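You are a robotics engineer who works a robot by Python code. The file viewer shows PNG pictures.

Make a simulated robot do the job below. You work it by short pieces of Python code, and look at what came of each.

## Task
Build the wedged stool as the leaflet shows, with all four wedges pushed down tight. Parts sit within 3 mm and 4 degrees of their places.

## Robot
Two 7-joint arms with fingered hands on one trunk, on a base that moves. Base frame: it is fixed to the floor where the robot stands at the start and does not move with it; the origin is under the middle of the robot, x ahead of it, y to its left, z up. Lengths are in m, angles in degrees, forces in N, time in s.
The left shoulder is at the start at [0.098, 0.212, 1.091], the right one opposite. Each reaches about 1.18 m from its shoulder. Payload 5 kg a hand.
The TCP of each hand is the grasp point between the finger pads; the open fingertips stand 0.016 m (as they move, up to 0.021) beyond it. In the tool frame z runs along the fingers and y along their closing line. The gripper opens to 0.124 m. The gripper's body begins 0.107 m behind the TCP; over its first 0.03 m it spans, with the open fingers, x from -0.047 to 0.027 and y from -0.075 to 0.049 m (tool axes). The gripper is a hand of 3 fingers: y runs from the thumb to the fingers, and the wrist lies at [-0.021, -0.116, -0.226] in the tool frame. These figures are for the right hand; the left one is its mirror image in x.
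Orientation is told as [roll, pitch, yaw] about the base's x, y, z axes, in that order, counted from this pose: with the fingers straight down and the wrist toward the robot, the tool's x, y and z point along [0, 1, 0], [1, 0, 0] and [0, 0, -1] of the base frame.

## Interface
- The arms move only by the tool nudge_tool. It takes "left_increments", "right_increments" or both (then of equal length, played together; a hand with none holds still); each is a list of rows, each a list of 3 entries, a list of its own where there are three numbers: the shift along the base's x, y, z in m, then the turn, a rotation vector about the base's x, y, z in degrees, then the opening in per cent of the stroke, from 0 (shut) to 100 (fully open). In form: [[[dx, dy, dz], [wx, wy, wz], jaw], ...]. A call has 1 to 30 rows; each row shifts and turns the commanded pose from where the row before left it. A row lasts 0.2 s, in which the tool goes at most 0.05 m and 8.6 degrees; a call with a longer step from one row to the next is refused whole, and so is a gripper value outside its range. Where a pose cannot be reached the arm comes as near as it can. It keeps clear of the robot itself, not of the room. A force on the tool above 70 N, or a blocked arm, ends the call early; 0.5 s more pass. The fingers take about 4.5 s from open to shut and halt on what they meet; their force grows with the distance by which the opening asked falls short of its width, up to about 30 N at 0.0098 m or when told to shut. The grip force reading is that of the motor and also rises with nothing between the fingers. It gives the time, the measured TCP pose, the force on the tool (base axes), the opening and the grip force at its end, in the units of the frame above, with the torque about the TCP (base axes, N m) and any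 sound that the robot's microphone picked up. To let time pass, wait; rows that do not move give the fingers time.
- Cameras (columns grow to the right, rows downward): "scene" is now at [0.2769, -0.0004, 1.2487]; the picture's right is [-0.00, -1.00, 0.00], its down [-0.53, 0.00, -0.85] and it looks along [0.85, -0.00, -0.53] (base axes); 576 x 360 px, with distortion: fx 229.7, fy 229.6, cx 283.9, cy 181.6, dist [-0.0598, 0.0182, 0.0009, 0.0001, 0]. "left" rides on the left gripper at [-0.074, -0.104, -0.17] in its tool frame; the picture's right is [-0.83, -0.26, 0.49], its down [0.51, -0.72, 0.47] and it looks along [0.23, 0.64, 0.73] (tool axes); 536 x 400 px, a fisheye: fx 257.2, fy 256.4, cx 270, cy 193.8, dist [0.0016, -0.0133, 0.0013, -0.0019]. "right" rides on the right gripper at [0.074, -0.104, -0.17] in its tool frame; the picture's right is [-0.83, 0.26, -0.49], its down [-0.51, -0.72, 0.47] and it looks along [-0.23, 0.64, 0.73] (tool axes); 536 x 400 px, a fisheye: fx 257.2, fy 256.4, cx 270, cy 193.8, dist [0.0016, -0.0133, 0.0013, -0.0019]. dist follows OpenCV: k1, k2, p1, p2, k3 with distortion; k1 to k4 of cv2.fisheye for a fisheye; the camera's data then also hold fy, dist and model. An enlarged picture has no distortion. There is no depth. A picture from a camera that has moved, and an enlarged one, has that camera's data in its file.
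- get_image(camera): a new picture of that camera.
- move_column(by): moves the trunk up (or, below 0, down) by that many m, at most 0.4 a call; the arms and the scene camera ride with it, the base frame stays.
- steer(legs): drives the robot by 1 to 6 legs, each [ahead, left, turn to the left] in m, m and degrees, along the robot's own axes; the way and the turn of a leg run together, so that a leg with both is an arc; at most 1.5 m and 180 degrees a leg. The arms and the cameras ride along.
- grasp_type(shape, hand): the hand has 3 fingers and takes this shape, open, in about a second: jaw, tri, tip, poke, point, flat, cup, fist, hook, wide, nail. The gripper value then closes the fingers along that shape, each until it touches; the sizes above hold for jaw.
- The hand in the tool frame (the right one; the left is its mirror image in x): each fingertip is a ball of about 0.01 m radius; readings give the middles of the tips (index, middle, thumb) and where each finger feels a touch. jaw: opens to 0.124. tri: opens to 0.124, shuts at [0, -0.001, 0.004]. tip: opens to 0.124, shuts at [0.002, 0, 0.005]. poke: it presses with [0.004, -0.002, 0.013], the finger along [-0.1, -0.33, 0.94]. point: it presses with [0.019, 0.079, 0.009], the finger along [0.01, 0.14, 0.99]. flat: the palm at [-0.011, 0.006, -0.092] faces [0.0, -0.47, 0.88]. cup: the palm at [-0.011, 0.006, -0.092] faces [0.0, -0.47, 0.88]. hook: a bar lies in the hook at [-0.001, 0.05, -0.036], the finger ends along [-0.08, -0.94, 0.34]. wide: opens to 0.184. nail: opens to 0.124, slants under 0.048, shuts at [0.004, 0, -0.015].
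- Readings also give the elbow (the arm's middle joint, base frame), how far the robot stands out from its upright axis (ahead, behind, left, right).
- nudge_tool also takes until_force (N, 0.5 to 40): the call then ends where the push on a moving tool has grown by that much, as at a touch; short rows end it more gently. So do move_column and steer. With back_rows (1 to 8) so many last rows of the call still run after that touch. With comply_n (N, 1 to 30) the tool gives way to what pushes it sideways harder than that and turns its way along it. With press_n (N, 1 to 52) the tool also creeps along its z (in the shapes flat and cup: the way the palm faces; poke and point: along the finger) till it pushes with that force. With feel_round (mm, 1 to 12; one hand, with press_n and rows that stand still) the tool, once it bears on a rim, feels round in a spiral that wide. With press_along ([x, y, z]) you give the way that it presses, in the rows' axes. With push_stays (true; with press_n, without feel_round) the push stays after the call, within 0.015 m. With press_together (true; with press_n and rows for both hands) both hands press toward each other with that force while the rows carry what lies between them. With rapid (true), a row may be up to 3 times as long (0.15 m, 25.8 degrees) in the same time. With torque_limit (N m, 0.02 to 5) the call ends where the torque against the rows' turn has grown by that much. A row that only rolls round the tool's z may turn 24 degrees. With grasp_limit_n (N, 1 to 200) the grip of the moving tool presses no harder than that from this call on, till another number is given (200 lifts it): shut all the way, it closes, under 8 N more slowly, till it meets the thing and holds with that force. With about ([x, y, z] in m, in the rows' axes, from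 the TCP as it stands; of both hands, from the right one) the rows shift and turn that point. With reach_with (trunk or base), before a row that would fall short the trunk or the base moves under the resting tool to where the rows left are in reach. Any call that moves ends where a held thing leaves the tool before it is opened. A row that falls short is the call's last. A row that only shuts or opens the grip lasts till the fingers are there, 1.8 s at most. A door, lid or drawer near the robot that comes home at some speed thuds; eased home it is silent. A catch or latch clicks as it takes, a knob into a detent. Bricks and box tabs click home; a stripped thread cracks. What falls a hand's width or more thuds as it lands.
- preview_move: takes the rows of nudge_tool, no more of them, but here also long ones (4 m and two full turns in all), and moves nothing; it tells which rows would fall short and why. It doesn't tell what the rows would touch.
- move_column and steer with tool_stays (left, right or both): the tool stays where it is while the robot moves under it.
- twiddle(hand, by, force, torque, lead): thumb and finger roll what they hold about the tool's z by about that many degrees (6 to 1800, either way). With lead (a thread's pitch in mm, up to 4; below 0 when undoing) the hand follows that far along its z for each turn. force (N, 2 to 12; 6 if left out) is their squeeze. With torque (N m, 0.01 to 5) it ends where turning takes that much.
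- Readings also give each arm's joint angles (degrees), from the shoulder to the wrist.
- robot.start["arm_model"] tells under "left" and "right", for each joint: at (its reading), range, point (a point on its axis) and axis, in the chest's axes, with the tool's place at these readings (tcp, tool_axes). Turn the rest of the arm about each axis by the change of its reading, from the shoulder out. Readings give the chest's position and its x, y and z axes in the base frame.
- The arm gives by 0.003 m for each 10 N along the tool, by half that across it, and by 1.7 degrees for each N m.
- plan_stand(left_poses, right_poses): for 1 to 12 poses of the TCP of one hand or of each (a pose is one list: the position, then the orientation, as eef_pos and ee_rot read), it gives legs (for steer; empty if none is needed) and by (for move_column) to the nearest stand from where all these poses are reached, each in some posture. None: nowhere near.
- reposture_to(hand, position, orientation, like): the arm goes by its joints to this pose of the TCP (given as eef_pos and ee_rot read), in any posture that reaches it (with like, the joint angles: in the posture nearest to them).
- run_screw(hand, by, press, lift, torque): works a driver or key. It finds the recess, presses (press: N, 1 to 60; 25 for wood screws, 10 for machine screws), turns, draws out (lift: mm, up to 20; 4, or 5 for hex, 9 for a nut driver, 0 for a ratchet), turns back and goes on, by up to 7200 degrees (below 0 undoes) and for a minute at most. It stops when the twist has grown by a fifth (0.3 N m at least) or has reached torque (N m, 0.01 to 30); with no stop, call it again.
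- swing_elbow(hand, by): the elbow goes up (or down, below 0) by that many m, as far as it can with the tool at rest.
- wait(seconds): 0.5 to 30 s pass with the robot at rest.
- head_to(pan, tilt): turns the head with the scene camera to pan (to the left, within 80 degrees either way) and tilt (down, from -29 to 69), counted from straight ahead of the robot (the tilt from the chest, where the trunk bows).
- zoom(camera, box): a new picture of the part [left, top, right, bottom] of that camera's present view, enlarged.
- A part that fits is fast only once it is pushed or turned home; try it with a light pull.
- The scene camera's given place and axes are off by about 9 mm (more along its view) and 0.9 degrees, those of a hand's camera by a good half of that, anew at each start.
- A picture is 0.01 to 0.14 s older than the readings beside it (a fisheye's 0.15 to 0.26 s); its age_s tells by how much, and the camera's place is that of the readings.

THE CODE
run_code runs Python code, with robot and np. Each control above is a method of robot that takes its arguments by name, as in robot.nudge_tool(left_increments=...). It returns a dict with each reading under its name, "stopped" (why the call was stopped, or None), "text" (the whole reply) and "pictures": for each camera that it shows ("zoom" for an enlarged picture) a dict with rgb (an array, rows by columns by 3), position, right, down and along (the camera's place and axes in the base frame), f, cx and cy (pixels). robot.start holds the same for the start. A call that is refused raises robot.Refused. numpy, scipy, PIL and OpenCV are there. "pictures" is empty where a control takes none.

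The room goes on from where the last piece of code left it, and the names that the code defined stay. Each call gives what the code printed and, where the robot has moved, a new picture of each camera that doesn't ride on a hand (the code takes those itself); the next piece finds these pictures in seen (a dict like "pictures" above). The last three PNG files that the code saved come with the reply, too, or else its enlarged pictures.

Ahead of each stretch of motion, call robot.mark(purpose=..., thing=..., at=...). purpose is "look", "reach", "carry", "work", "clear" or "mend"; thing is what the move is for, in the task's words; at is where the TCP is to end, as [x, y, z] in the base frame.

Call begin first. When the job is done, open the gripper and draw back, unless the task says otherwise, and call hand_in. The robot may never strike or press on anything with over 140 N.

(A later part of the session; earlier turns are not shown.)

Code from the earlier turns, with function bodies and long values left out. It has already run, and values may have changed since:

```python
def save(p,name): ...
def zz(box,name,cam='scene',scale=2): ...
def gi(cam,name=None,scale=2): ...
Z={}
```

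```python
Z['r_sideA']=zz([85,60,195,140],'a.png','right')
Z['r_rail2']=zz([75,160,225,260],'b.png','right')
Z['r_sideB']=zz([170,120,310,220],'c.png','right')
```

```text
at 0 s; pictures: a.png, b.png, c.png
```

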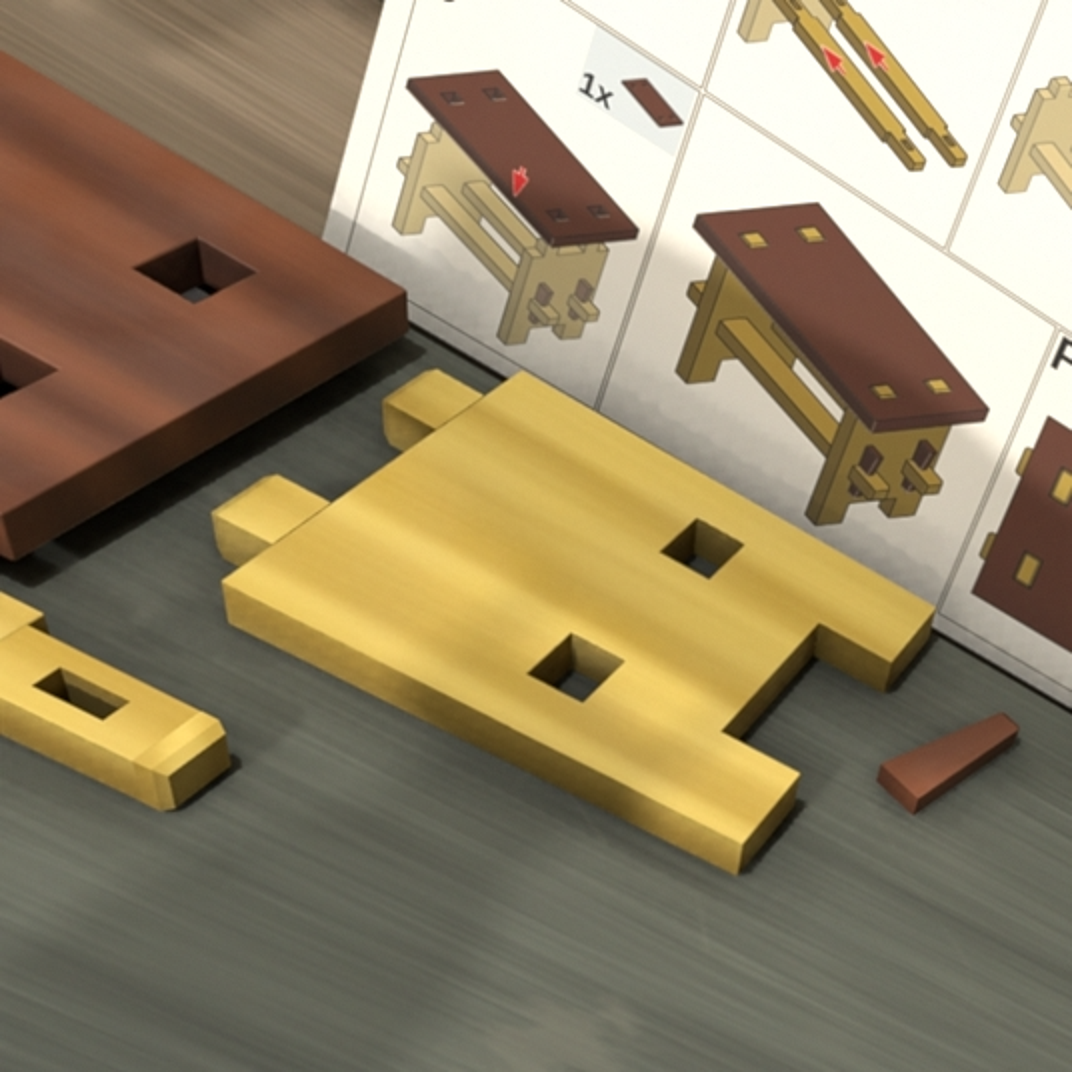

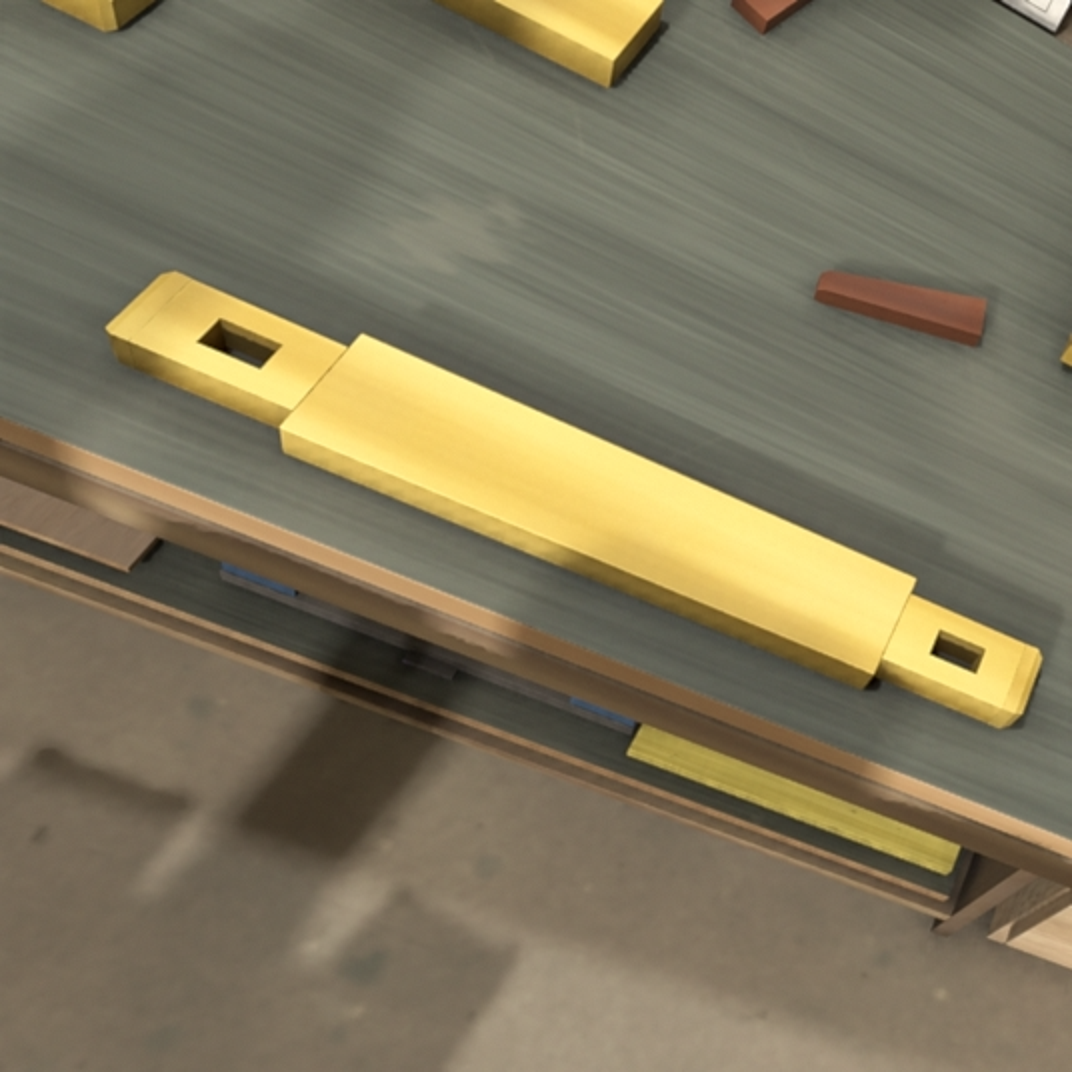

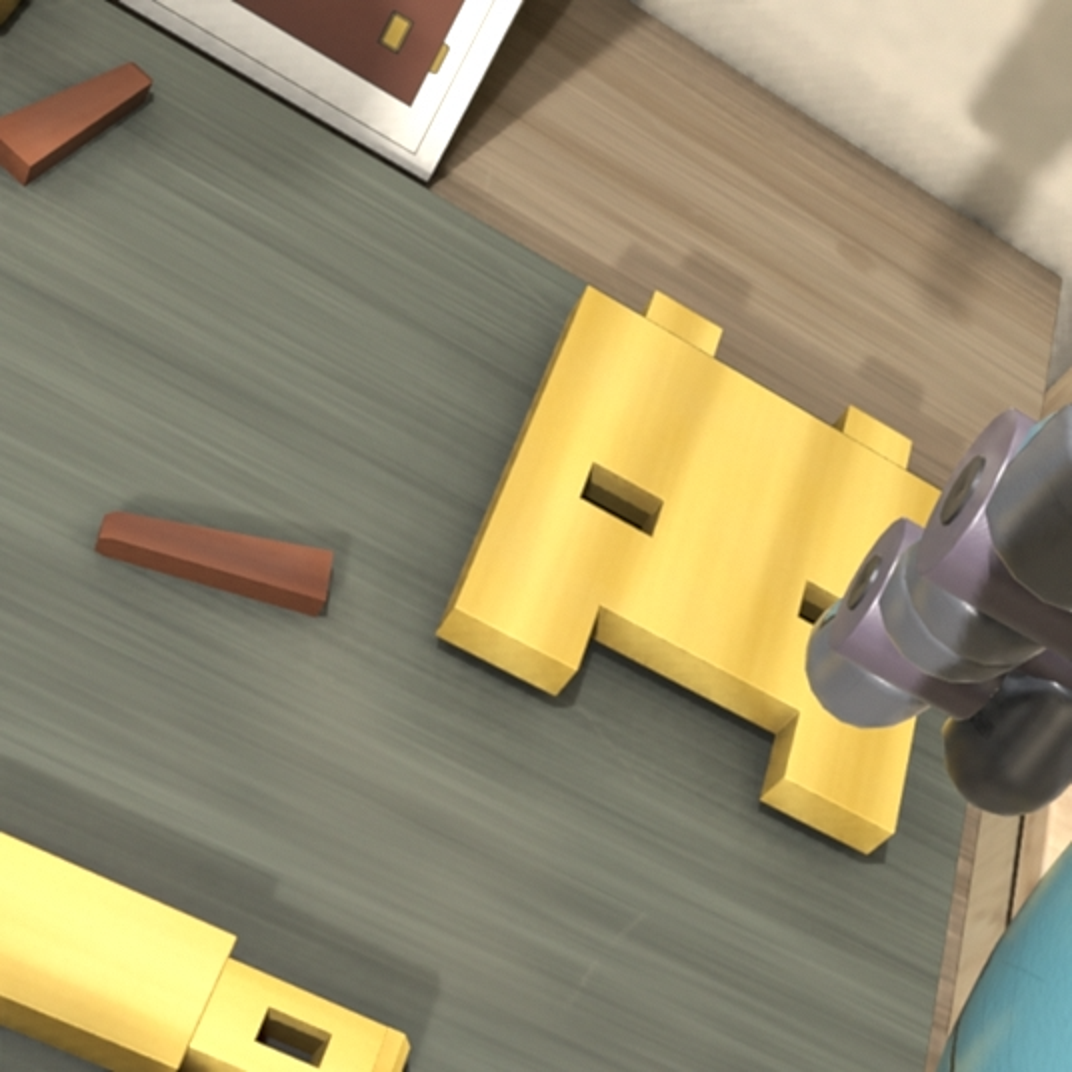

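```python
import cv2
from scipy.spatial.transform import Rotation as Rot
from scipy.optimize import least_squares
np.set_printoptions(precision=4,suppress=True,linewidth=160)
def Rcam(p): 
    M=np.array([p['right'],p['down'],p['along']]).T
    u,s,vt=np.linalg.svd(M); return u@vt
def ray(p,u,v,s=2):
    u=(u+0.5)/s-0.5; v=(v+0.5)/s-0.5
    d=Rcam(p)@np.array([(u-p['cx'])/p['f'],(v-p['cy'])/p.get('fy',p['f']),1]); return np.array(p['position']),d/np.linalg.norm(d)
def tri(rs):
    A=np.zeros((3,3));b=np.zeros(3)
    for o,d in rs:
        M=np.eye(3)-np.outer(d,d);A+=M;b+=M@o
    x=np.linalg.solve(A,b)
    return x,[np.linalg.norm(np.cross(x-o,d)) for o,d in rs]
for k in ('l_sideA','s_sideA'): print({a:b for a,b in Z[k].items() if a!='rgb'})
A={'top far':((196,215),(104,655),(522,371)),'top near':((188,491),(371,873),(222,582)),'foot near':((832,461),(853,516),(743,843)),'foot far':((736,196),(488,354),(935,608)),
'foot near bot':((830,516),(853,561),(739,875)),'top near bot':((191,548),(381,908),(228,623))}
for k,(s,l,r) in A.items():
    x,e=tri([ray(Z['s_sideA'],*s),ray(Z['l_sideA'],*l),ray(Z['r_sideA'],*r)]);print(k,x,np.array(e))
```

```text
{'position': array([0.5004, 0.2059, 1.2947]), 'right': array([-0.262 , -0.83  , -0.4924]), 'down': array([-0.721 ,  0.5075, -0.4718]), 'along': array([ 0.6415,  0.2314, -0.7315]), 'f': 815.5, 'cx': -113.7, 'cy': 657.5, 'age_s': 0.248}
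{'position': array([ 0.2769, -0.0004,  1.2487]), 'right': array([-0.0042, -1.    ,  0.    ]), 'down': array([-0.5315,  0.0022, -0.847 ]), 'along': array([ 0.847 , -0.0035, -0.5315]), 'f': 1365.2, 'cx': 287.4, 'cy': 278.6, 'age_s': 0.048}
top far [1.0427 0.1155 0.8936] [0.0029 0.0058 0.0048]
top near [0.8742 0.0974 0.8941] [0.0018 0.0039 0.0037]
foot near [ 0.8938 -0.0686  0.8926] [0.0018 0.0046 0.0034]
foot far [ 1.0608 -0.0514  0.8928] [0.0034 0.0066 0.0045]
foot near bot [ 0.8942 -0.069   0.8755] [0.0017 0.0048 0.0037]
top near bot [0.8745 0.0978 0.8769] [0.0016 0.0042 0.0041]
at 0 s; pictures: none, as the robot has not moved
```

```python
src = r'''
import numpy as np, cv2
from scipy.spatial.transform import Rotation as Rot
from scipy.optimize import least_squares
from scipy.ndimage import map_coordinates, gaussian_filter
from PIL import Image, ImageDraw
def rv(v): return Rot.from_rotvec(np.array(v,float)).as_matrix()
def rvd(v): return rv(np.radians(v))
def Rx(a): return rvd([a,0,0])
def Ry(a): return rvd([0,a,0])
def Rz(a): return rvd([0,0,a])
def logd(R): return np.degrees(Rot.from_matrix(R).as_rotvec())
def T4(R,t):
    T=np.eye(4);T[:3,:3]=R;T[:3,3]=t;return T
def ap(T,P): return np.asarray(P)@T[:3,:3].T+T[:3,3]
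inv=np.linalg.inv
'''
exec(src)
D=dict(W=.168,H=.167,T=.018,hy=.04,hz=.078,hw=.031,hh=.019,nw=.043,nh=.03,ty=.042,tw=.03,th=.02,tc=.002,tcl=.004,
 L=.145,Ls=.09,Wr=.04,Tr=.018,Wt=.03,s0=.106,s1=.124,ws=.012,rc=.002,rcl=.008,
 SL=.14,SW=.09,ST=.018,sx=.099,sy=.042,shx=.019,shy=.031,
 wl=.07,w1=.02,w0=.01,wt=.01,wc=.0015,wcl=.004,zt=.876)
CAM={'scene':np.zeros(6),'left':np.zeros(6),'right':np.zeros(6)}
def camT(p,cam,C=None):
    c=(C or CAM)[cam]
    return T4(Rcam(p),p['position'])@T4(rv(c[3:]),c[:3])
def proj(p,cam,P,C=None):
    q=ap(inv(camT(p,cam,C)),P)
    return np.stack([q[...,0]/q[...,2]*p['f']+p['cx'],q[...,1]/q[...,2]*p['f']+p['cy']],-1)
def cray(p,cam,u,v,s=2):
    u=(u+0.5)/s-0.5; v=(v+0.5)/s-0.5
    T=camT(p,cam);d=T[:3,:3]@np.array([(u-p['cx'])/p['f'],(v-p['cy'])/p['f'],1]);return T[:3,3],d/np.linalg.norm(d)
def onz(r,z): o,d=r; return o+d*(z-o[2])/d[2]
camof=lambda k:{'s':'scene','l':'left','r':'right'}[k[0]]
obs=[]
def O(img,obj,lst):
    for e,u,v in lst: obs.append((img,obj,compile(e,'e','eval'),e,u,v))
O('s_sideA','A',[('T/2,W/2,H',196,215),('T/2,-W/2,H',188,491),('T/2,-W/2,0',832,461),('T/2,W/2,0',736,196),('-T/2,-W/2,0',830,516),('-T/2,-W/2,H',191,548),
 ('T/2,nw,0',756,256),('T/2,nw,nh',661,261),('T/2,-nw,nh',696,385),('T/2,-nw,0',804,381),
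 ('T/2,hy+hw/2,hz+hh/2',462,240),('T/2,hy+hw/2,hz-hh/2',524,238),('T/2,hy-hw/2,hz-hh/2',532,279),('T/2,hy-hw/2,hz+hh/2',468,282),
 ('T/2,-hy+hw/2,hz+hh/2',484,379),('T/2,-hy+hw/2,hz-hh/2',553,377),('T/2,-hy-hw/2,hz-hh/2',562,425),('T/2,-hy-hw/2,hz+hh/2',492,428)])
O('l_sideA','A',[('T/2,W/2,H',104,655),('T/2,-W/2,H',371,873),('T/2,-W/2,0',853,516),('T/2,W/2,0',488,354),('-T/2,-W/2,0',853,561),('-T/2,-W/2,H',381,908),
 ('T/2,nw,0',569,390),('T/2,nw,nh',496,448),('T/2,-nw,nh',659,527),('T/2,-nw,0',742,465),
 ('T/2,hy+hw/2,hz+hh/2',320,538),('T/2,hy+hw/2,hz-hh/2',365,504),('T/2,hy-hw/2,hz-hh/2',414,532),('T/2,hy-hw/2,hz+hh/2',368,567),
 ('T/2,-hy+hw/2,hz+hh/2',481,636),('T/2,-hy+hw/2,hz-hh/2',532,598),('T/2,-hy-hw/2,hz-hh/2',591,632),('T/2,-hy-hw/2,hz+hh/2',539,671),
 ('T/2,-ty-tw/2,H',323,836),('T/2,-ty+tw/2,H',268,792),('T/2,ty-tw/2,H',177,715),('T/2,ty+tw/2,H',134,681)])
O('r_sideA','A',[('T/2,W/2,H',522,371),('T/2,-W/2,H',222,582),('T/2,-W/2,0',743,843),('T/2,W/2,0',935,608),('-T/2,-W/2,0',739,875),('-T/2,-W/2,H',228,623),
 ('T/2,nw,0',892,661),('T/2,nw,nh',818,623),('T/2,-nw,nh',722,732),('T/2,-nw,0',800,774),
 ('T/2,hy+hw/2,hz+hh/2',697,518),('T/2,hy+hw/2,hz-hh/2',744,545),('T/2,hy-hw/2,hz-hh/2',709,579),('T/2,hy-hw/2,hz+hh/2',660,552),
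 ('T/2,-hy+hw/2,hz+hh/2',571,633),('T/2,-hy+hw/2,hz-hh/2',625,661),('T/2,-hy-hw/2,hz-hh/2',582,702),('T/2,-hy-hw/2,hz+hh/2',527,673)])
O('s_sideB','B',[('T/2,-W/2,H',247,197),('T/2,W/2,H',753,182),('T/2,-W/2,0',470,458),('T/2,W/2,0',1072,434),('-T/2,-W/2,0',456,513),('-T/2,W/2,0',1051,490),
 ('T/2,-nw,0',630,452),('T/2,-nw,nh',582,400),('T/2,nw,nh',856,390),('T/2,nw,0',916,441),
 ('T/2,-hy-hw/2,hz+hh/2',429,307),('T/2,-hy+hw/2,hz+hh/2',522,304),('T/2,-hy+hw/2,hz-hh/2',548,332),('T/2,-hy-hw/2,hz-hh/2',452,336),
 ('T/2,hy-hw/2,hz+hh/2',720,298),('T/2,hy+hw/2,hz+hh/2',812,295),('T/2,hy+hw/2,hz-hh/2',844,322),('T/2,hy-hw/2,hz-hh/2',749,326)])
O('r_sideB','B',[('T/2,-W/2,H',589,285),('T/2,-W/2,0',455,608),('T/2,W/2,0',895,830),('-T/2,-W/2,0',437,635),('-T/2,W/2,0',868,854),('T/2,-nw,0',578,669),('T/2,-nw,nh',600,605),('T/2,nw,nh',799,711),('T/2,nw,0',784,776),
 ('T/2,-hy-hw/2,hz+hh/2',594,462),('T/2,-hy+hw/2,hz+hh/2',664,500),('T/2,-hy+hw/2,hz-hh/2',652,537),('T/2,-hy-hw/2,hz-hh/2',580,498)])
# rails: local X along +y (left), Y = -x (near), Z up
O('s_rail1L','R1',[('Ls,Wr/2,Tr/2',501,274),('Ls,-Wr/2,Tr/2',558,177),('Ls,Wr/2,-Tr/2',519,333),('s1,ws/2,Tr/2',372,242),('s1,-ws/2,Tr/2',390,217),('s0,-ws/2,Tr/2',470,213),('s0,ws/2,Tr/2',455,239),('L-rcl,Wt/2,Tr/2',296,266),('L-rcl,-Wt/2,Tr/2',343,198),('L,Wt/2-rc,Tr/2-rc',267,268)])
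O('s_rail1R','R1',[('-Ls,Wr/2,Tr/2',326,240),('-Ls,-Wr/2,Tr/2',336,144),('-Ls,Wr/2,-Tr/2',330,300),('-s1,ws/2,Tr/2',476,197),('-s1,-ws/2,Tr/2',476,172),('-s0,-ws/2,Tr/2',397,175),('-s0,ws/2,Tr/2',395,200),('-L+rcl,Wt/2,Tr/2',534,215),('-L+rcl,-Wt/2,Tr/2',535,150),('-L,Wt/2-rc,Tr/2-rc',570,216)])
O('l_rail1','R1',[('Ls,Wr/2,Tr/2',217,765),('Ls,-Wr/2,Tr/2',169,671),('Ls,Wr/2,-Tr/2',239,783),('-Ls,Wr/2,Tr/2',774,384),('-Ls,-Wr/2,Tr/2',692,307),('-Ls,Wr/2,-Tr/2',782,417),
 ('s1,ws/2,Tr/2',111,785),('s1,-ws/2,Tr/2',101,762),('s0,-ws/2,Tr/2',146,730),('s0,ws/2,Tr/2',158,754),('-s1,ws/2,Tr/2',843,285),('-s1,-ws/2,Tr/2',821,266),('-s0,-ws/2,Tr/2',765,304),('-s0,ws/2,Tr/2',787,323)])
O('s_rail2','R2',[('Ls,Wr/2,Tr/2',253,433),('Ls,-Wr/2,Tr/2',227,343),('Ls,Wr/2,-Tr/2',251,479),('-Ls,Wr/2,Tr/2',939,399),('-Ls,-Wr/2,Tr/2',874,313),('-Ls,Wr/2,-Tr/2',926,445),
 ('s1,ws/2,Tr/2',125,403),('s1,-ws/2,Tr/2',121,379),('s0,-ws/2,Tr/2',185,376),('s0,ws/2,Tr/2',190,400),('-s1,ws/2,Tr/2',1026,361),('-s1,-ws/2,Tr/2',1008,338),('-s0,-ws/2,Tr/2',948,340),('-s0,ws/2,Tr/2',965,364)])
O('r_rail2','R2',[('Ls,Wr/2,Tr/2',281,428),('Ls,-Wr/2,Tr/2',361,334),('Ls,Wr/2,-Tr/2',283,453),('-Ls,Wr/2,Tr/2',874,675),('-Ls,-Wr/2,Tr/2',915,579),('-Ls,Wr/2,-Tr/2',863,689),
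 ('s1,ws/2,Tr/2',197,341),('s1,-ws/2,Tr/2',220,317),('s0,-ws/2,Tr/2',282,344),('s0,ws/2,Tr/2',260,369),('-s1,ws/2,Tr/2',976,674),('-s1,-ws/2,Tr/2',985,649),('-s0,-ws/2,Tr/2',940,630),('-s0,ws/2,Tr/2',930,655)])
O('s_seat','S',[('SL,SW,ST/2',38,469),('SL,-SW,ST/2',274,209),('-SL,-SW,ST/2',1070,187),('-SL,SW,ST/2',1025,433),('SL,SW,-ST/2',55,516),('-SL,SW,-ST/2',1030,479),
 ('sx+shx/2,sy+shy/2,ST/2',186,409),('sx+shx/2,sy-shy/2,ST/2',224,364),('sx-shx/2,sy-shy/2,ST/2',284,362),('sx-shx/2,sy+shy/2,ST/2',249,407),
 ('sx+shx/2,-sy+shy/2,ST/2',294,282),('sx+shx/2,-sy-shy/2,ST/2',325,245),('sx-shx/2,-sy-shy/2,ST/2',379,243),('sx-shx/2,-sy+shy/2,ST/2',350,280),
 ('-sx+shx/2,sy+shy/2,ST/2',883,385),('-sx+shx/2,sy-shy/2,ST/2',895,342),('-sx-shx/2,sy-shy/2,ST/2',953,340),('-sx-shx/2,sy+shy/2,ST/2',944,383),
 ('-sx+shx/2,-sy+shy/2,ST/2',920,263),('-sx+shx/2,-sy-shy/2,ST/2',930,227),('-sx-shx/2,-sy-shy/2,ST/2',983,226),('-sx-shx/2,-sy+shy/2,ST/2',976,261)])
O('l_seat','S',[('-SL,-SW,ST/2',526,204),('-SL,SW,ST/2',850,526),('-SL,SW,-ST/2',865,566),
 ('-sx+shx/2,sy+shy/2,ST/2',624,567),('-sx+shx/2,sy-shy/2,ST/2',572,506),('-sx-shx/2,sy-shy/2,ST/2',630,463),('-sx-shx/2,sy+shy/2,ST/2',686,523),
 ('-sx+shx/2,-sy+shy/2,ST/2',484,401),('-sx+shx/2,-sy-shy/2,ST/2',441,350),('-sx-shx/2,-sy-shy/2,ST/2',493,312),('-sx-shx/2,-sy+shy/2,ST/2',538,361)])
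O('r_sideA','S',[('-SL,-SW,ST/2',406,290),('-SL,-SW,-ST/2',407,330),('-sx+shx/2,-sy+shy/2,ST/2',134,268),('-sx+shx/2,-sy-shy/2,ST/2',197,238),('-sx-shx/2,-sy-shy/2,ST/2',257,272),('-sx-shx/2,-sy+shy/2,ST/2',195,304)])
cols=lambda *a:np.array(a,float).T
base={'A':cols([0,0,1],[1,0,0],[0,1,0]),'B':cols([0,0,1],[0,-1,0],[1,0,0]),'R1':Rz(90),'R2':Rz(90),'S':Rz(90)}
P0={'A':[.977,-.06,0,6],'B':[.89,-.36,0.008,0],'R1':[.8,.19,0,5],'R2':[.73,-.17,0,5],'S':[.93,.27,0.01,5]}
keys='W H T hy hz hw hh nw nh ty tw L Ls Wr Tr Wt s0 s1 ws rcl SL SW ST sx sy shx shy zt'.split()
names=list(P0)
def unpack(x):
    d=dict(D);d.update(zip(keys,x[:len(keys)]));i=len(keys)
    C={c:x[i+6*j:i+6*j+6] for j,c in enumerate(CAM)};i+=18
    P={}
    for n in names:
        a=x[i:i+4];i+=4
        th={'A':d['T'],'B':d['T'],'S':d['ST']}.get(n,d['Tr'])
        P[n]=T4(Rz(a[3])@base[n],[a[0],a[1],d['zt']+th/2+(a[2] if n in 'BS' else 0)])
    return d,C,P
def res(x):
    d,C,P=unpack(x);r=[]
    for img,o,c,e,u,v in obs:
        q=proj(Z[img],camof(img),ap(P[o],np.array(eval(c,{},d))),C)
        r+=list((q-[(u+.5)/2-.5,(v+.5)/2-.5])/0.5)
    for c in C:
        k=1 if c=='scene' else .55
        r+=list(C[c][:3]/(.006*k))+list(C[c][3:]/np.radians(.55*k))
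    return np.array(r)
x0=np.r_[[D[k] for k in keys],np.zeros(18),np.concatenate([P0[n] for n in names])]
s=least_squares(res,x0,loss='soft_l1',x_scale='jac')
d,C,P=unpack(s.x);print({k:round(d[k]*1000,1) for k in keys});
for c in C:print(c,C[c][:3]*1000,np.degrees(C[c][3:]))
print(s.x[-20:].reshape(5,4));r=res(s.x);print(np.std(r[:-18]))
for o,e in zip(obs,r[:-18].reshape(-1,2)):
    if np.abs(e).max()>2.5: print(o[0],o[3],e)
```

```text
{'W': np.float64(166.0), 'H': np.float64(165.9), 'T': np.float64(16.9), 'hy': np.float64(44.1), 'hz': np.float64(77.2), 'hw': np.float64(27.9), 'hh': np.float64(18.5), 'nw': np.float64(39.2), 'nh': np.float64(28.9), 'ty': np.float64(44.2), 'tw': np.float64(30.2), 'L': np.float64(153.8), 'Ls': np.float64(98.3), 'Wr': np.float64(40.4), 'Tr': np.float64(17.0), 'Wt': np.float64(27.6), 's0': np.float64(113.6), 's1': np.float64(132.1), 'ws': np.float64(10.5), 'rcl': np.float64(7.9), 'SL': np.float64(146.4), 'SW': np.float64(92.4), 'ST': np.float64(16.7), 'sx': np.float64(107.7), 'sy': np.float64(44.1), 'shx': np.float64(19.2), 'shy': np.float64(29.8), 'zt': np.float64(881.0)}
scene [ 0.2475  1.829  -4.2502] [ 0.2262 -0.2352 -0.5791]
left [-0.5679 -2.4477  0.3452] [-0.5834  0.5957  0.3204]
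right [-1.1896  0.692   0.2591] [ 0.3176 -0.1589  0.0919]
[[   0.9686   -0.0577 -931.7628    6.2236]
 [   0.8856   -0.3641    0.0078    4.9314]
 [   0.7941    0.2106 -966.3154    4.8834]
 [   0.718    -0.177   482.0515    4.8853]
 [   0.9176    0.2908    0.012     4.9535]]
0.8065026763259078
l_sideA T/2,-W/2,H [-2.704  -0.6664]
r_sideB T/2,W/2,0 [-0.5835  2.7801]
l_rail1 Ls,Wr/2,Tr/2 [-0.826  -2.8715]
s_seat SL,-SW,ST/2 [ 3.2839 -0.6143]
at 0 s; pictures: none, as the robot has not moved
```

```python
D.update({k:float(d[k]) for k in keys}); CAM={c:C[c].copy() for c in C}; POSE=dict(P)
from scipy.spatial import ConvexHull
import itertools
def boxv(x0,x1,y0,y1,z0,z1): return np.array(list(itertools.product((x0,x1),(y0,y1),(z0,z1))))
def loop(P): return [(P[i],P[(i+1)%len(P)]) for i in range(len(P))]
def m_side(d):
    W,H,T,hy,hz,hw,hh,nw,nh,ty,tw,th,tc,tcl=[d[k] for k in 'W H T hy hz hw hh nw nh ty tw th tc tcl'.split()]
    E=[];t=T/2
    out=[(-ty-tw/2,H+th-tcl),(-ty-tw/2,H),(-W/2,H),(-W/2,0),(-nw,0),(-nw,nh),(nw,nh),(nw,0),(W/2,0),(W/2,H),(ty+tw/2,H),(ty+tw/2,H+th-tcl)]
    mid=[(-ty+tw/2,H+th-tcl),(-ty+tw/2,H),(ty-tw/2,H),(ty-tw/2,H+th-tcl)]
    for pl in (out,mid):
        for x in (-t,t): E+=[((x,*pl[i]),(x,*pl[i+1])) for i in range(len(pl)-1)]
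        E+=[((-t,*q),(t,*q)) for q in pl[1:-1]]
    V=[boxv(-t,t,-W/2,W/2,hz+hh/2,H),boxv(-t,t,-W/2,W/2,nh,hz-hh/2),boxv(-t,t,-hy+hw/2,hy-hw/2,nh,H)]
    for s in (-1,1):
        h=[(s*hy-hw/2,hz-hh/2),(s*hy+hw/2,hz-hh/2),(s*hy+hw/2,hz+hh/2),(s*hy-hw/2,hz+hh/2)]
        for x in (-t,t): E+=loop([(x,*q) for q in h])
        E+=[((-t,*q),(t,*q)) for q in h]
        top=[(a*(t-tc),s*ty+b*(tw/2-tc),H+th) for a,b in((1,1),(1,-1),(-1,-1),(-1,1))]
        E+=loop(top)
        V+=[boxv(-t,t,s*nw,s*W/2,0,hz-hh/2),boxv(-t,t,s*(hy+hw/2),s*W/2,0,H),np.r_[boxv(-t,t,s*ty-tw/2,s*ty+tw/2,H-.01,H+th-tcl),top]]
    return np.array(E),V
def m_rail(d):
    L,Ls,Wr,Tr,Wt,s0,s1,ws,rc,rcl=[d[k] for k in 'L Ls Wr Tr Wt s0 s1 ws rc rcl'.split()]
    E=[];t=Tr/2;V=[boxv(-Ls,Ls,-Wr/2,Wr/2,-t,t),boxv(-s0,s0,-Wt/2,Wt/2,-t,t)]
    for s in (-1,1):
        pl=[(-L+rcl,s*Wt/2),(-Ls,s*Wt/2),(-Ls,s*Wr/2),(Ls,s*Wr/2),(Ls,s*Wt/2),(L-rcl,s*Wt/2)]
        for z in (-t,t): E+=[((*pl[i],z),(*pl[i+1],z)) for i in range(5)]
        E+=[((*q,-t),(*q,t)) for q in pl[1:-1]]
        end=[(s*L,a*(Wt/2-rc),b*(t-rc)) for a,b in((1,1),(1,-1),(-1,-1),(-1,1))];E+=loop(end)
        h=[(s*s0,-ws/2),(s*s1,-ws/2),(s*s1,ws/2),(s*s0,ws/2)];E+=loop([(*q,t) for q in h])
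        V+=[np.r_[boxv(s*s1,s*(L-rcl),-Wt/2,Wt/2,-t,t),end],boxv(-L+rcl,L-rcl,s*ws/2,s*Wt/2,-t,t)]
    return np.array(E),V
def m_seat(d):
    SL,SW,ST,sx,sy,shx,shy=[d[k] for k in 'SL SW ST sx sy shx shy'.split()];t=ST/2;E=[]
    rects=[(0,0,SL,SW)]+[(a*sx,b*sy,shx/2,shy/2) for a in(-1,1) for b in(-1,1)]
    for cx,cy,a,b in rects:
        h=[(cx-a,cy-b),(cx+a,cy-b),(cx+a,cy+b),(cx-a,cy+b)]
        for z in(-t,t):E+=loop([(*q,z) for q in h])
        E+=[((*q,-t),(*q,t)) for q in h]
    V=[boxv(-sx+shx/2,sx-shx/2,-SW,SW,-t,t),boxv(-SL,SL,-sy+shy/2,sy-shy/2,-t,t)]
    for s in(-1,1):V+=[boxv(s*(sx+shx/2),s*SL,-SW,SW,-t,t),boxv(-SL,SL,s*(sy+shy/2),s*SW,-t,t)]
    return np.array(E),V
def m_wedge(d):
    # local: origin in the middle of the head's top face, Z up (tip at -wl), X across the width, Y the thickness; wo = sideways offset of the tip's middle
    wl,w1,w0,wt,wc,wcl,wo=[d[k] for k in 'wl w1 w0 wt wc wcl wo'.split()]
    sq=((1,1),(1,-1),(-1,-1),(-1,1));f=1-wcl/wl
    a=[(i*w1/2,j*wt/2,0) for i,j in sq];b=[(wo*f+i*(w1+(w0-w1)*f)/2,j*wt/2,-wl*f) for i,j in sq];c=[(wo+i*w0/2,j*(wt/2-wc),-wl) for i,j in sq]
    return np.array(loop(a)+loop(c)+list(zip(a,b))),[np.array(a+b+c)]
D['wo']=0.
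def model(n,d):
    if n[0]=='W':
        d=dict(d); d['wo']=d.get('wo'+n[1],d['wo']); return m_wedge(d)
    return {'A':m_side,'B':m_side,'R':m_rail,'S':m_seat}[n[0]](d)
def visible(P,o,poses,d):
    vis=np.ones(len(P),bool);dirs=o-P
    for n,T in poses.items():
        for v in model(n,d)[1]:
            eq=np.unique(np.round(ConvexHull(ap(T,v)).equations,7),axis=0)
            num=P@eq[:,:3].T+eq[:,3]+0.00015;den=dirs@eq[:,:3].T
            with np.errstate(all='ignore'): t=-num/den
            t0=np.where(den<0,t,0).max(1).clip(0);t1=np.where(den>0,t,1).min(1)
            vis&=~(t0<t1)
    return vis
def samples(p,poses,d,names,step=0.003):
    out={};o=camT(p,p['cam'])[:3,3];h,w=p['rgb'].shape[:2]
    for n in names:
        E=model(n,d)[0];ii=[];tt=[]
        for i,(a,b) in enumerate(E):
            l=np.linalg.norm(b-a);k=int(max(2,min(l/step,12+l/step/4)));ii+=[i]*k;tt+=list((np.arange(k)+1)/(k+1))
        ii=np.array(ii);tt=np.array(tt)[:,None];Pl=E[ii,0]*(1-tt)+E[ii,1]*tt;Pw=ap(poses[n],Pl)
        q=proj(p,p['cam'],Pw);dl=E[ii,1]-E[ii,0];dl/=np.linalg.norm(dl,axis=1)[:,None]
        tg=proj(p,p['cam'],ap(poses[n],Pl+dl*1e-4))-q;tg/=np.linalg.norm(tg,axis=1)[:,None]+1e-12
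        ok=(q[:,0]>4)&(q[:,0]<w-5)&(q[:,1]>4)&(q[:,1]<h-5)&((Pw-o)@p['along']>0.01)
        if ok.any(): ok[ok]=visible(Pw[ok],o,poses,d)
        for poly in p.get('mask',[]):
            ok&=np.array([cv2.pointPolygonTest(np.array(poly,np.float32)/2,(float(a),float(b)),False)<0 for a,b in q])
        out[n]=(ii[ok],tt[ok],q[ok],tg[ok])
    return out
def woody(c,n):
    c=c+1e-3;r,g,b=c[...,0],c[...,1],c[...,2]
    if n[0] in 'ABR': return (b<0.68*g)&(g>0.68*r)&(r>g*0.98)
    return (g<0.78*r)&(b<0.8*r)
def measure(p,q,tg,R,n,thr=5):
    if 'sm' not in p: p['sm']=gaussian_filter(p['rgb'].astype(float),(0.6,0.6,0))
    nr=np.c_[-tg[:,1],tg[:,0]];s=np.arange(-R-3,R+3.01,0.25)
    pts=q[:,None,None,:]+s[None,:,None,None]*nr[:,None,None,:]+np.arange(-2,3)[None,None,:,None]*tg[:,None,None,:]
    pr=np.stack([map_coordinates(p['sm'][...,c],[pts[...,1],pts[...,0]],order=1,mode='nearest').mean(2) for c in range(3)],-1)
    g=np.linalg.norm(gaussian_filter(pr,(0,2,0),order=(0,1,0)),axis=2)*4
    pk=np.zeros_like(g,bool);pk[:,1:-1]=(g[:,1:-1]>=g[:,:-2])&(g[:,1:-1]>g[:,2:]);pk&=(abs(s)<=R)
    wd=woody(pr,n);pk&=np.roll(wd,8,1)|np.roll(wd,-8,1)
    sc=np.where(pk&(g>thr),np.sqrt(g)*np.exp(-(s/R)**2),0);j=sc.argmax(1).clip(1,len(s)-2);i=np.arange(len(q));ok=sc[i,j]>0
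    a,b,c=g[i,j-1],g[i,j],g[i,j+1];off=s[j]+0.25*0.5*(a-c)/np.minimum(a-2*b+c,-1e-9)
    return ok,q+nr*off[:,None],nr
def efit(pics,state,x0,prior,names,Rs=(6,4,2.5,2),verbose=True):
    # state(x) -> d, C, posefn(pic)->{name:T}
    global CAM
    x=np.array(x0,float);keep=CAM
    try:
      for R in Rs:
        d,C,pf=state(x);CAM=C;M=[]
        for p in pics:
            ps=pf(p)
            for n,(ii,tt,q,tg) in samples(p,ps,d,[n for n in names if n in ps]).items():
                if len(ii)==0: continue
                ok,m,nr=measure(p,q,tg,R,n)
                if ok.any(): M.append((p,n,ii[ok],tt[ok],m[ok],nr[ok]))
        def f(x,split=False):
            d,C,pf=state(x);Es={n:model(n,d)[0] for n in names};r=[];pc={}
            for p,n,ii,tt,m,nr in M:
                if id(p) not in pc: pc[id(p)]=pf(p)
                E=Es[n];q=proj(p,p['cam'],ap(pc[id(p)][n],E[ii,0]*(1-tt)+E[ii,1]*tt),C);r.append(((q-m)*nr).sum(1))
            if split: return r
            r=np.concatenate(r);c=max(0.5,R/4)
            return np.r_[np.sign(r)*c*np.sqrt(np.log1p((r/c)**2))/0.7,prior(x)]
        s=least_squares(f,x,x_scale='jac',max_nfev=15);x=s.x
    finally: CAM=keep
    r=f(x,True)
    if verbose: print('fit:',' '.join('%s/%s n%d %.2f'%(m[0]['cam'][0],m[1],len(a),np.median(abs(a))) for m,a in zip(M,r) if len(a)>8))
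    efit.sd=np.sqrt(np.diag(np.linalg.pinv(s.jac.T@s.jac)))
    return x
def overlay(p,poses,name,d=None,scale=2):
    im=Image.fromarray(p['rgb']);im=im.resize((im.width*scale,im.height*scale),Image.BICUBIC);dr=ImageDraw.Draw(im)
    for n,(ii,tt,q,tg) in samples(p,poses,d or D,list(poses),0.002).items():
        for u,v in (q+.5)*scale-.5: dr.ellipse([u-1,v-1,u+1,v+1],fill=(0,80,255) if n[0] in 'ABR' else (0,255,255))
    if name: im.save(name)
    return im
for k in Z: Z[k]['cam']=camof(k)
def zm(cam,box):
    p=robot.zoom(camera=cam,box=[float(b) for b in box])['pictures']['zoom'];p['cam']=cam;return p
Z['l_w1']=zm('left',[260,215,330,285]);Z['l_w2']=zm('left',[360,160,430,225]);Z['l_B']=zm('left',[420,10,505,90]);Z['l_r2']=zm('left',[445,75,534,160])
Z['r_w2']=zm('right',[10,75,100,160]);Z['r_seat']=zm('right',[15,35,125,110])
zt=D['zt']
def wpose(p,head,tip):
    a=onz(cray(p,p['cam'],*head),zt+.01);b=onz(cray(p,p['cam'],*tip),zt+.009);z=a-b;z[2]=0;print(a,b,np.linalg.norm(z));z/=np.linalg.norm(z)
    y=np.array([0,0,1.]);return T4(cols(np.cross(y,z),y,z),[a[0],a[1],zt+.005])
POSE['W1']=wpose(Z['s_rail1L'],(379,400),(97,603));POSE['W2']=wpose(Z['s_rail1R'],(292,379),(162,594));POSE['W3']=wpose(Z['s_sideA'],(877,354),(902,255));POSE['W4']=wpose(Z['s_sideB'],(319,513),(98,568))
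# top view
p=zm('scene',[60,60,520,290]);gx,gy=np.meshgrid(np.arange(1.25,0.55,-0.001),np.arange(0.6,-0.6,-0.001),indexing='ij')
q=proj(p,'scene',np.stack([gx,gy,gx*0+zt],-1)).astype(np.float32);top=cv2.remap(p['rgb'],q[...,0],q[...,1],cv2.INTER_CUBIC)
im=Image.fromarray(top);dr=ImageDraw.Draw(im);tv=lambda P:((0.6-P[1])*1000,(1.25-P[0])*1000)
for x in np.arange(.6,1.25,.1): dr.line([tv((x,.6)),tv((x,-.6))],fill=(255,255,255));dr.text(tv((x,.6)),'%.1f'%x,fill=(255,0,0))
for y in np.arange(-.5,.6,.1): dr.line([tv((.55,y)),tv((1.25,y))],fill=(255,255,255));dr.text(tv((1.25,y)),'%.1f'%y,fill=(255,0,0))
for n,T in POSE.items():
    for a,b in model(n,D)[0]: dr.line([tv(ap(T,a)),tv(ap(T,b))],fill=(0,0,255))
im.save('top.png')
```

```text
[0.7276 0.3185 0.891 ] [0.6637 0.3441 0.89  ] 0.06882795383087513
[0.7394 0.1117 0.891 ] [0.672  0.1258 0.89  ] 0.06880839491159467
[ 0.9589 -0.085   0.891 ] [ 1.0257 -0.0987  0.89  ] 0.06821861505680123
[ 0.874  -0.2433  0.891 ] [ 0.8473 -0.1793  0.89  ] 0.06926845044904612
at 0 s; pictures: top.png
```

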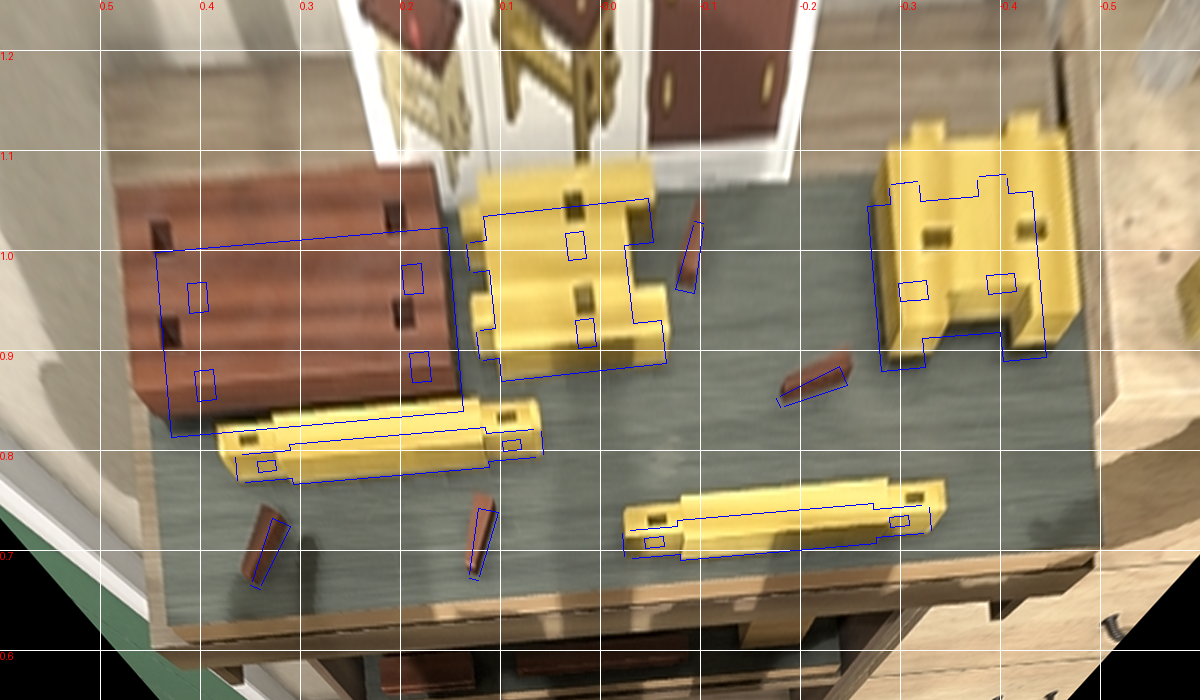

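```python
for i in '1234': D['wo'+i]=0.
D['wl']=.069;D['th']=.018
keys2=keys+'th tc rc wl w1 w0 wt wc'.split()
alln=list(POSE)
def thick(n,d): return {'A':d['T'],'B':d['T'],'S':d['ST'],'R':d['Tr'],'W':d['wt']}[n[0]]
def campri(C): return np.concatenate([np.r_[C[c][:3]/(.006*k),C[c][3:]/np.radians(.55*k)] for c,k in (('scene',1),('left',.55),('right',.55))])
def st0(x):
    d=dict(D);d.update(zip(keys2,x[:len(keys2)]));i=len(keys2)
    C={c:x[i+6*j:i+6*j+6] for j,c in enumerate(('scene','left','right'))};i+=18;P={}
    for n in alln:
        a=x[i:i+3];i+=3;T=POSE[n];P[n]=T4(rv([0,0,a[2]])@T[:3,:3],[T[0,3]+a[0],T[1,3]+a[1],d['zt']+thick(n,d)/2])
        if n in 'BS':
            P[n][2,3]+=x[i];P[n][:3,:3]=rv([x[i+1],x[i+2],0])@P[n][:3,:3];i+=3
    return d,C,(lambda p:P)
x0=np.r_[[D[k] for k in keys2],np.concatenate([CAM[c] for c in ('scene','left','right')]),np.concatenate([[0,0,0]+([{'B':.008,'S':.012}[n],0,0] if n in 'BS' else []) for n in alln])]
Z['l_seat']['mask']=[[(0,520),(60,520),(260,780),(220,900),(110,1072),(0,1072)]]
Z['l_rail1']['mask']=[[(0,380),(40,380),(110,520),(60,600),(0,600)]]
Z['r_sideB']['mask']=[[(1072,380),(990,390),(790,640),(830,740),(1000,830),(1072,830)]]
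import time;t=time.time()
x=efit(list(Z.values()),st0,x0,lambda x:np.r_[campri(st0(x)[1])*2,(x-x0)[:len(keys2)]/0.01],alln,Rs=(5,3,2,2))
d,C,pf=st0(x);print({k:round(float(d[k])*1000,1) for k in keys2},time.time()-t)
for c in C:print(c,C[c][:3]*1000,np.degrees(C[c][3:]))
P=pf(None)
for n in P: print(n,P[n][:3,3],P[n][2,3]-d['zt']-thick(n,d)/2,logd(P[n][:3,:3]@POSE[n][:3,:3].T))
D.update({k:float(d[k]) for k in keys2});CAM={c:C[c].copy() for c in C};POSE=dict(P)
overlay(Z['l_rail1'],POSE,'a.png');overlay(Z['s_sideA'],POSE,'b.png');overlay(Z['l_w2'],POSE,'c.png')
```

```text
fit: s/A n36 0.17 s/R1 n202 0.35 s/S n331 0.21 s/W2 n16 0.23 s/A n315 0.13 s/R1 n87 0.14 s/S n39 0.25 s/W3 n74 0.12 s/B n358 0.16 s/W4 n68 0.16 s/R1 n145 0.17 s/S n99 0.20 s/W1 n68 0.21 s/A n78 0.15 s/R1 n135 0.14 s/R2 n75 0.10 s/S n24 0.33 s/W2 n68 0.26 s/A n45 0.10 s/B n142 0.11 s/R2 n269 0.21 s/W3 n12 0.23 s/W4 n70 0.11 l/A n388 0.10 l/R1 n79 0.10 l/S n98 0.12 l/W3 n59 0.09 l/A n171 0.08 l/R1 n252 0.14 l/S n204 0.06 l/W1 n50 0.27 l/W2 n70 0.04 l/A n191 0.09 l/R1 n97 0.21 l/S n203 0.08 r/A n377 0.12 r/R1 n85 0.10 r/S n129 0.25 r/W3 n74 0.31 r/A n48 0.07 r/R1 n10 0.10 r/R2 n249 0.11 r/W3 n21 0.11 r/W4 n68 0.10 r/B n317 0.12 r/R2 n59 0.09 r/W3 n53 0.14 r/W4 n70 0.10 l/R1 n64 0.25 l/W1 n66 0.21 l/R1 n34 0.13 l/W2 n51 0.18 l/A n10 0.18 l/B n364 0.08 l/R2 n111 0.12 l/W3 n73 0.07 l/W4 n67 0.08 l/A n378 0.19 l/B n364 0.08 l/R1 n65 0.26 l/R2 n265 0.10 l/S n80 0.07 l/W3 n73 0.09 l/W4 n68 0.15 r/A n377 0.23 r/R1 n271 0.21 r/S n357 0.14 r/W1 n61 0.12 r/W2 n69 0.21 r/W3 n72 0.18 r/A n198 0.20 r/R1 n168 0.18 r/S n356 0.16 r/W1 n61 0.11
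{'W': 167.0, 'H': 166.4, 'T': 17.1, 'hy': 44.1, 'hz': 77.3, 'hw': 28.3, 'hh': 18.7, 'nw': 39.3, 'nh': 29.3, 'ty': 44.2, 'tw': 29.8, 'L': 154.0, 'Ls': 98.6, 'Wr': 41.0, 'Tr': 17.1, 'Wt': 27.7, 's0': 113.8, 's1': 132.4, 'ws': 10.6, 'rcl': 7.9, 'SL': 146.9, 'SW': 93.1, 'ST': 16.4, 'sx': 107.9, 'sy': 43.9, 'shx': 19.2, 'shy': 30.0, 'zt': 879.9, 'th': 19.8, 'tc': 1.6, 'rc': 1.8, 'wl': 68.9, 'w1': 19.7, 'w0': 9.9, 'wt': 9.6, 'wc': 1.3} 21.42064070701599
scene [ 0.4501  2.3354 -4.1349] [ 0.2238 -0.21   -0.6269]
left [-0.6501 -2.4876  0.664 ] [-0.6183  0.6698  0.3102]
right [-1.2918  0.8157 -0.008 ] [ 0.3256 -0.0488 -0.0017]
A [ 0.9694 -0.0582  0.8885] -1.3877787807814457e-17 [0.     0.     0.0035]
B [ 0.8865 -0.365   0.8962] 0.007744088308095018 [-0.0022 -0.145  -0.0008]
R1 [0.7944 0.2104 0.8885] -4.85722573273506e-17 [0.     0.     0.0483]
R2 [ 0.7187 -0.1778  0.8885] -4.85722573273506e-17 [0.     0.     0.0605]
S [0.918  0.2907 0.9004] 0.012240202543945464 [-0.0213 -0.1321 -0.0435]
W1 [0.7284 0.319  0.8848] -3.729655473350135e-17 [ 0.     0.    -0.401]
W2 [0.741  0.1119 0.8848] -3.729655473350135e-17 [ 0.     0.    -0.278]
W3 [ 0.9613 -0.0857  0.8848] -3.729655473350135e-17 [ 0.      0.     -0.0194]
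W4 [ 0.8764 -0.2441  0.8848] -3.729655473350135e-17 [ 0.     0.    -0.118]
at 0 s; pictures: a.png, b.png, c.png
```

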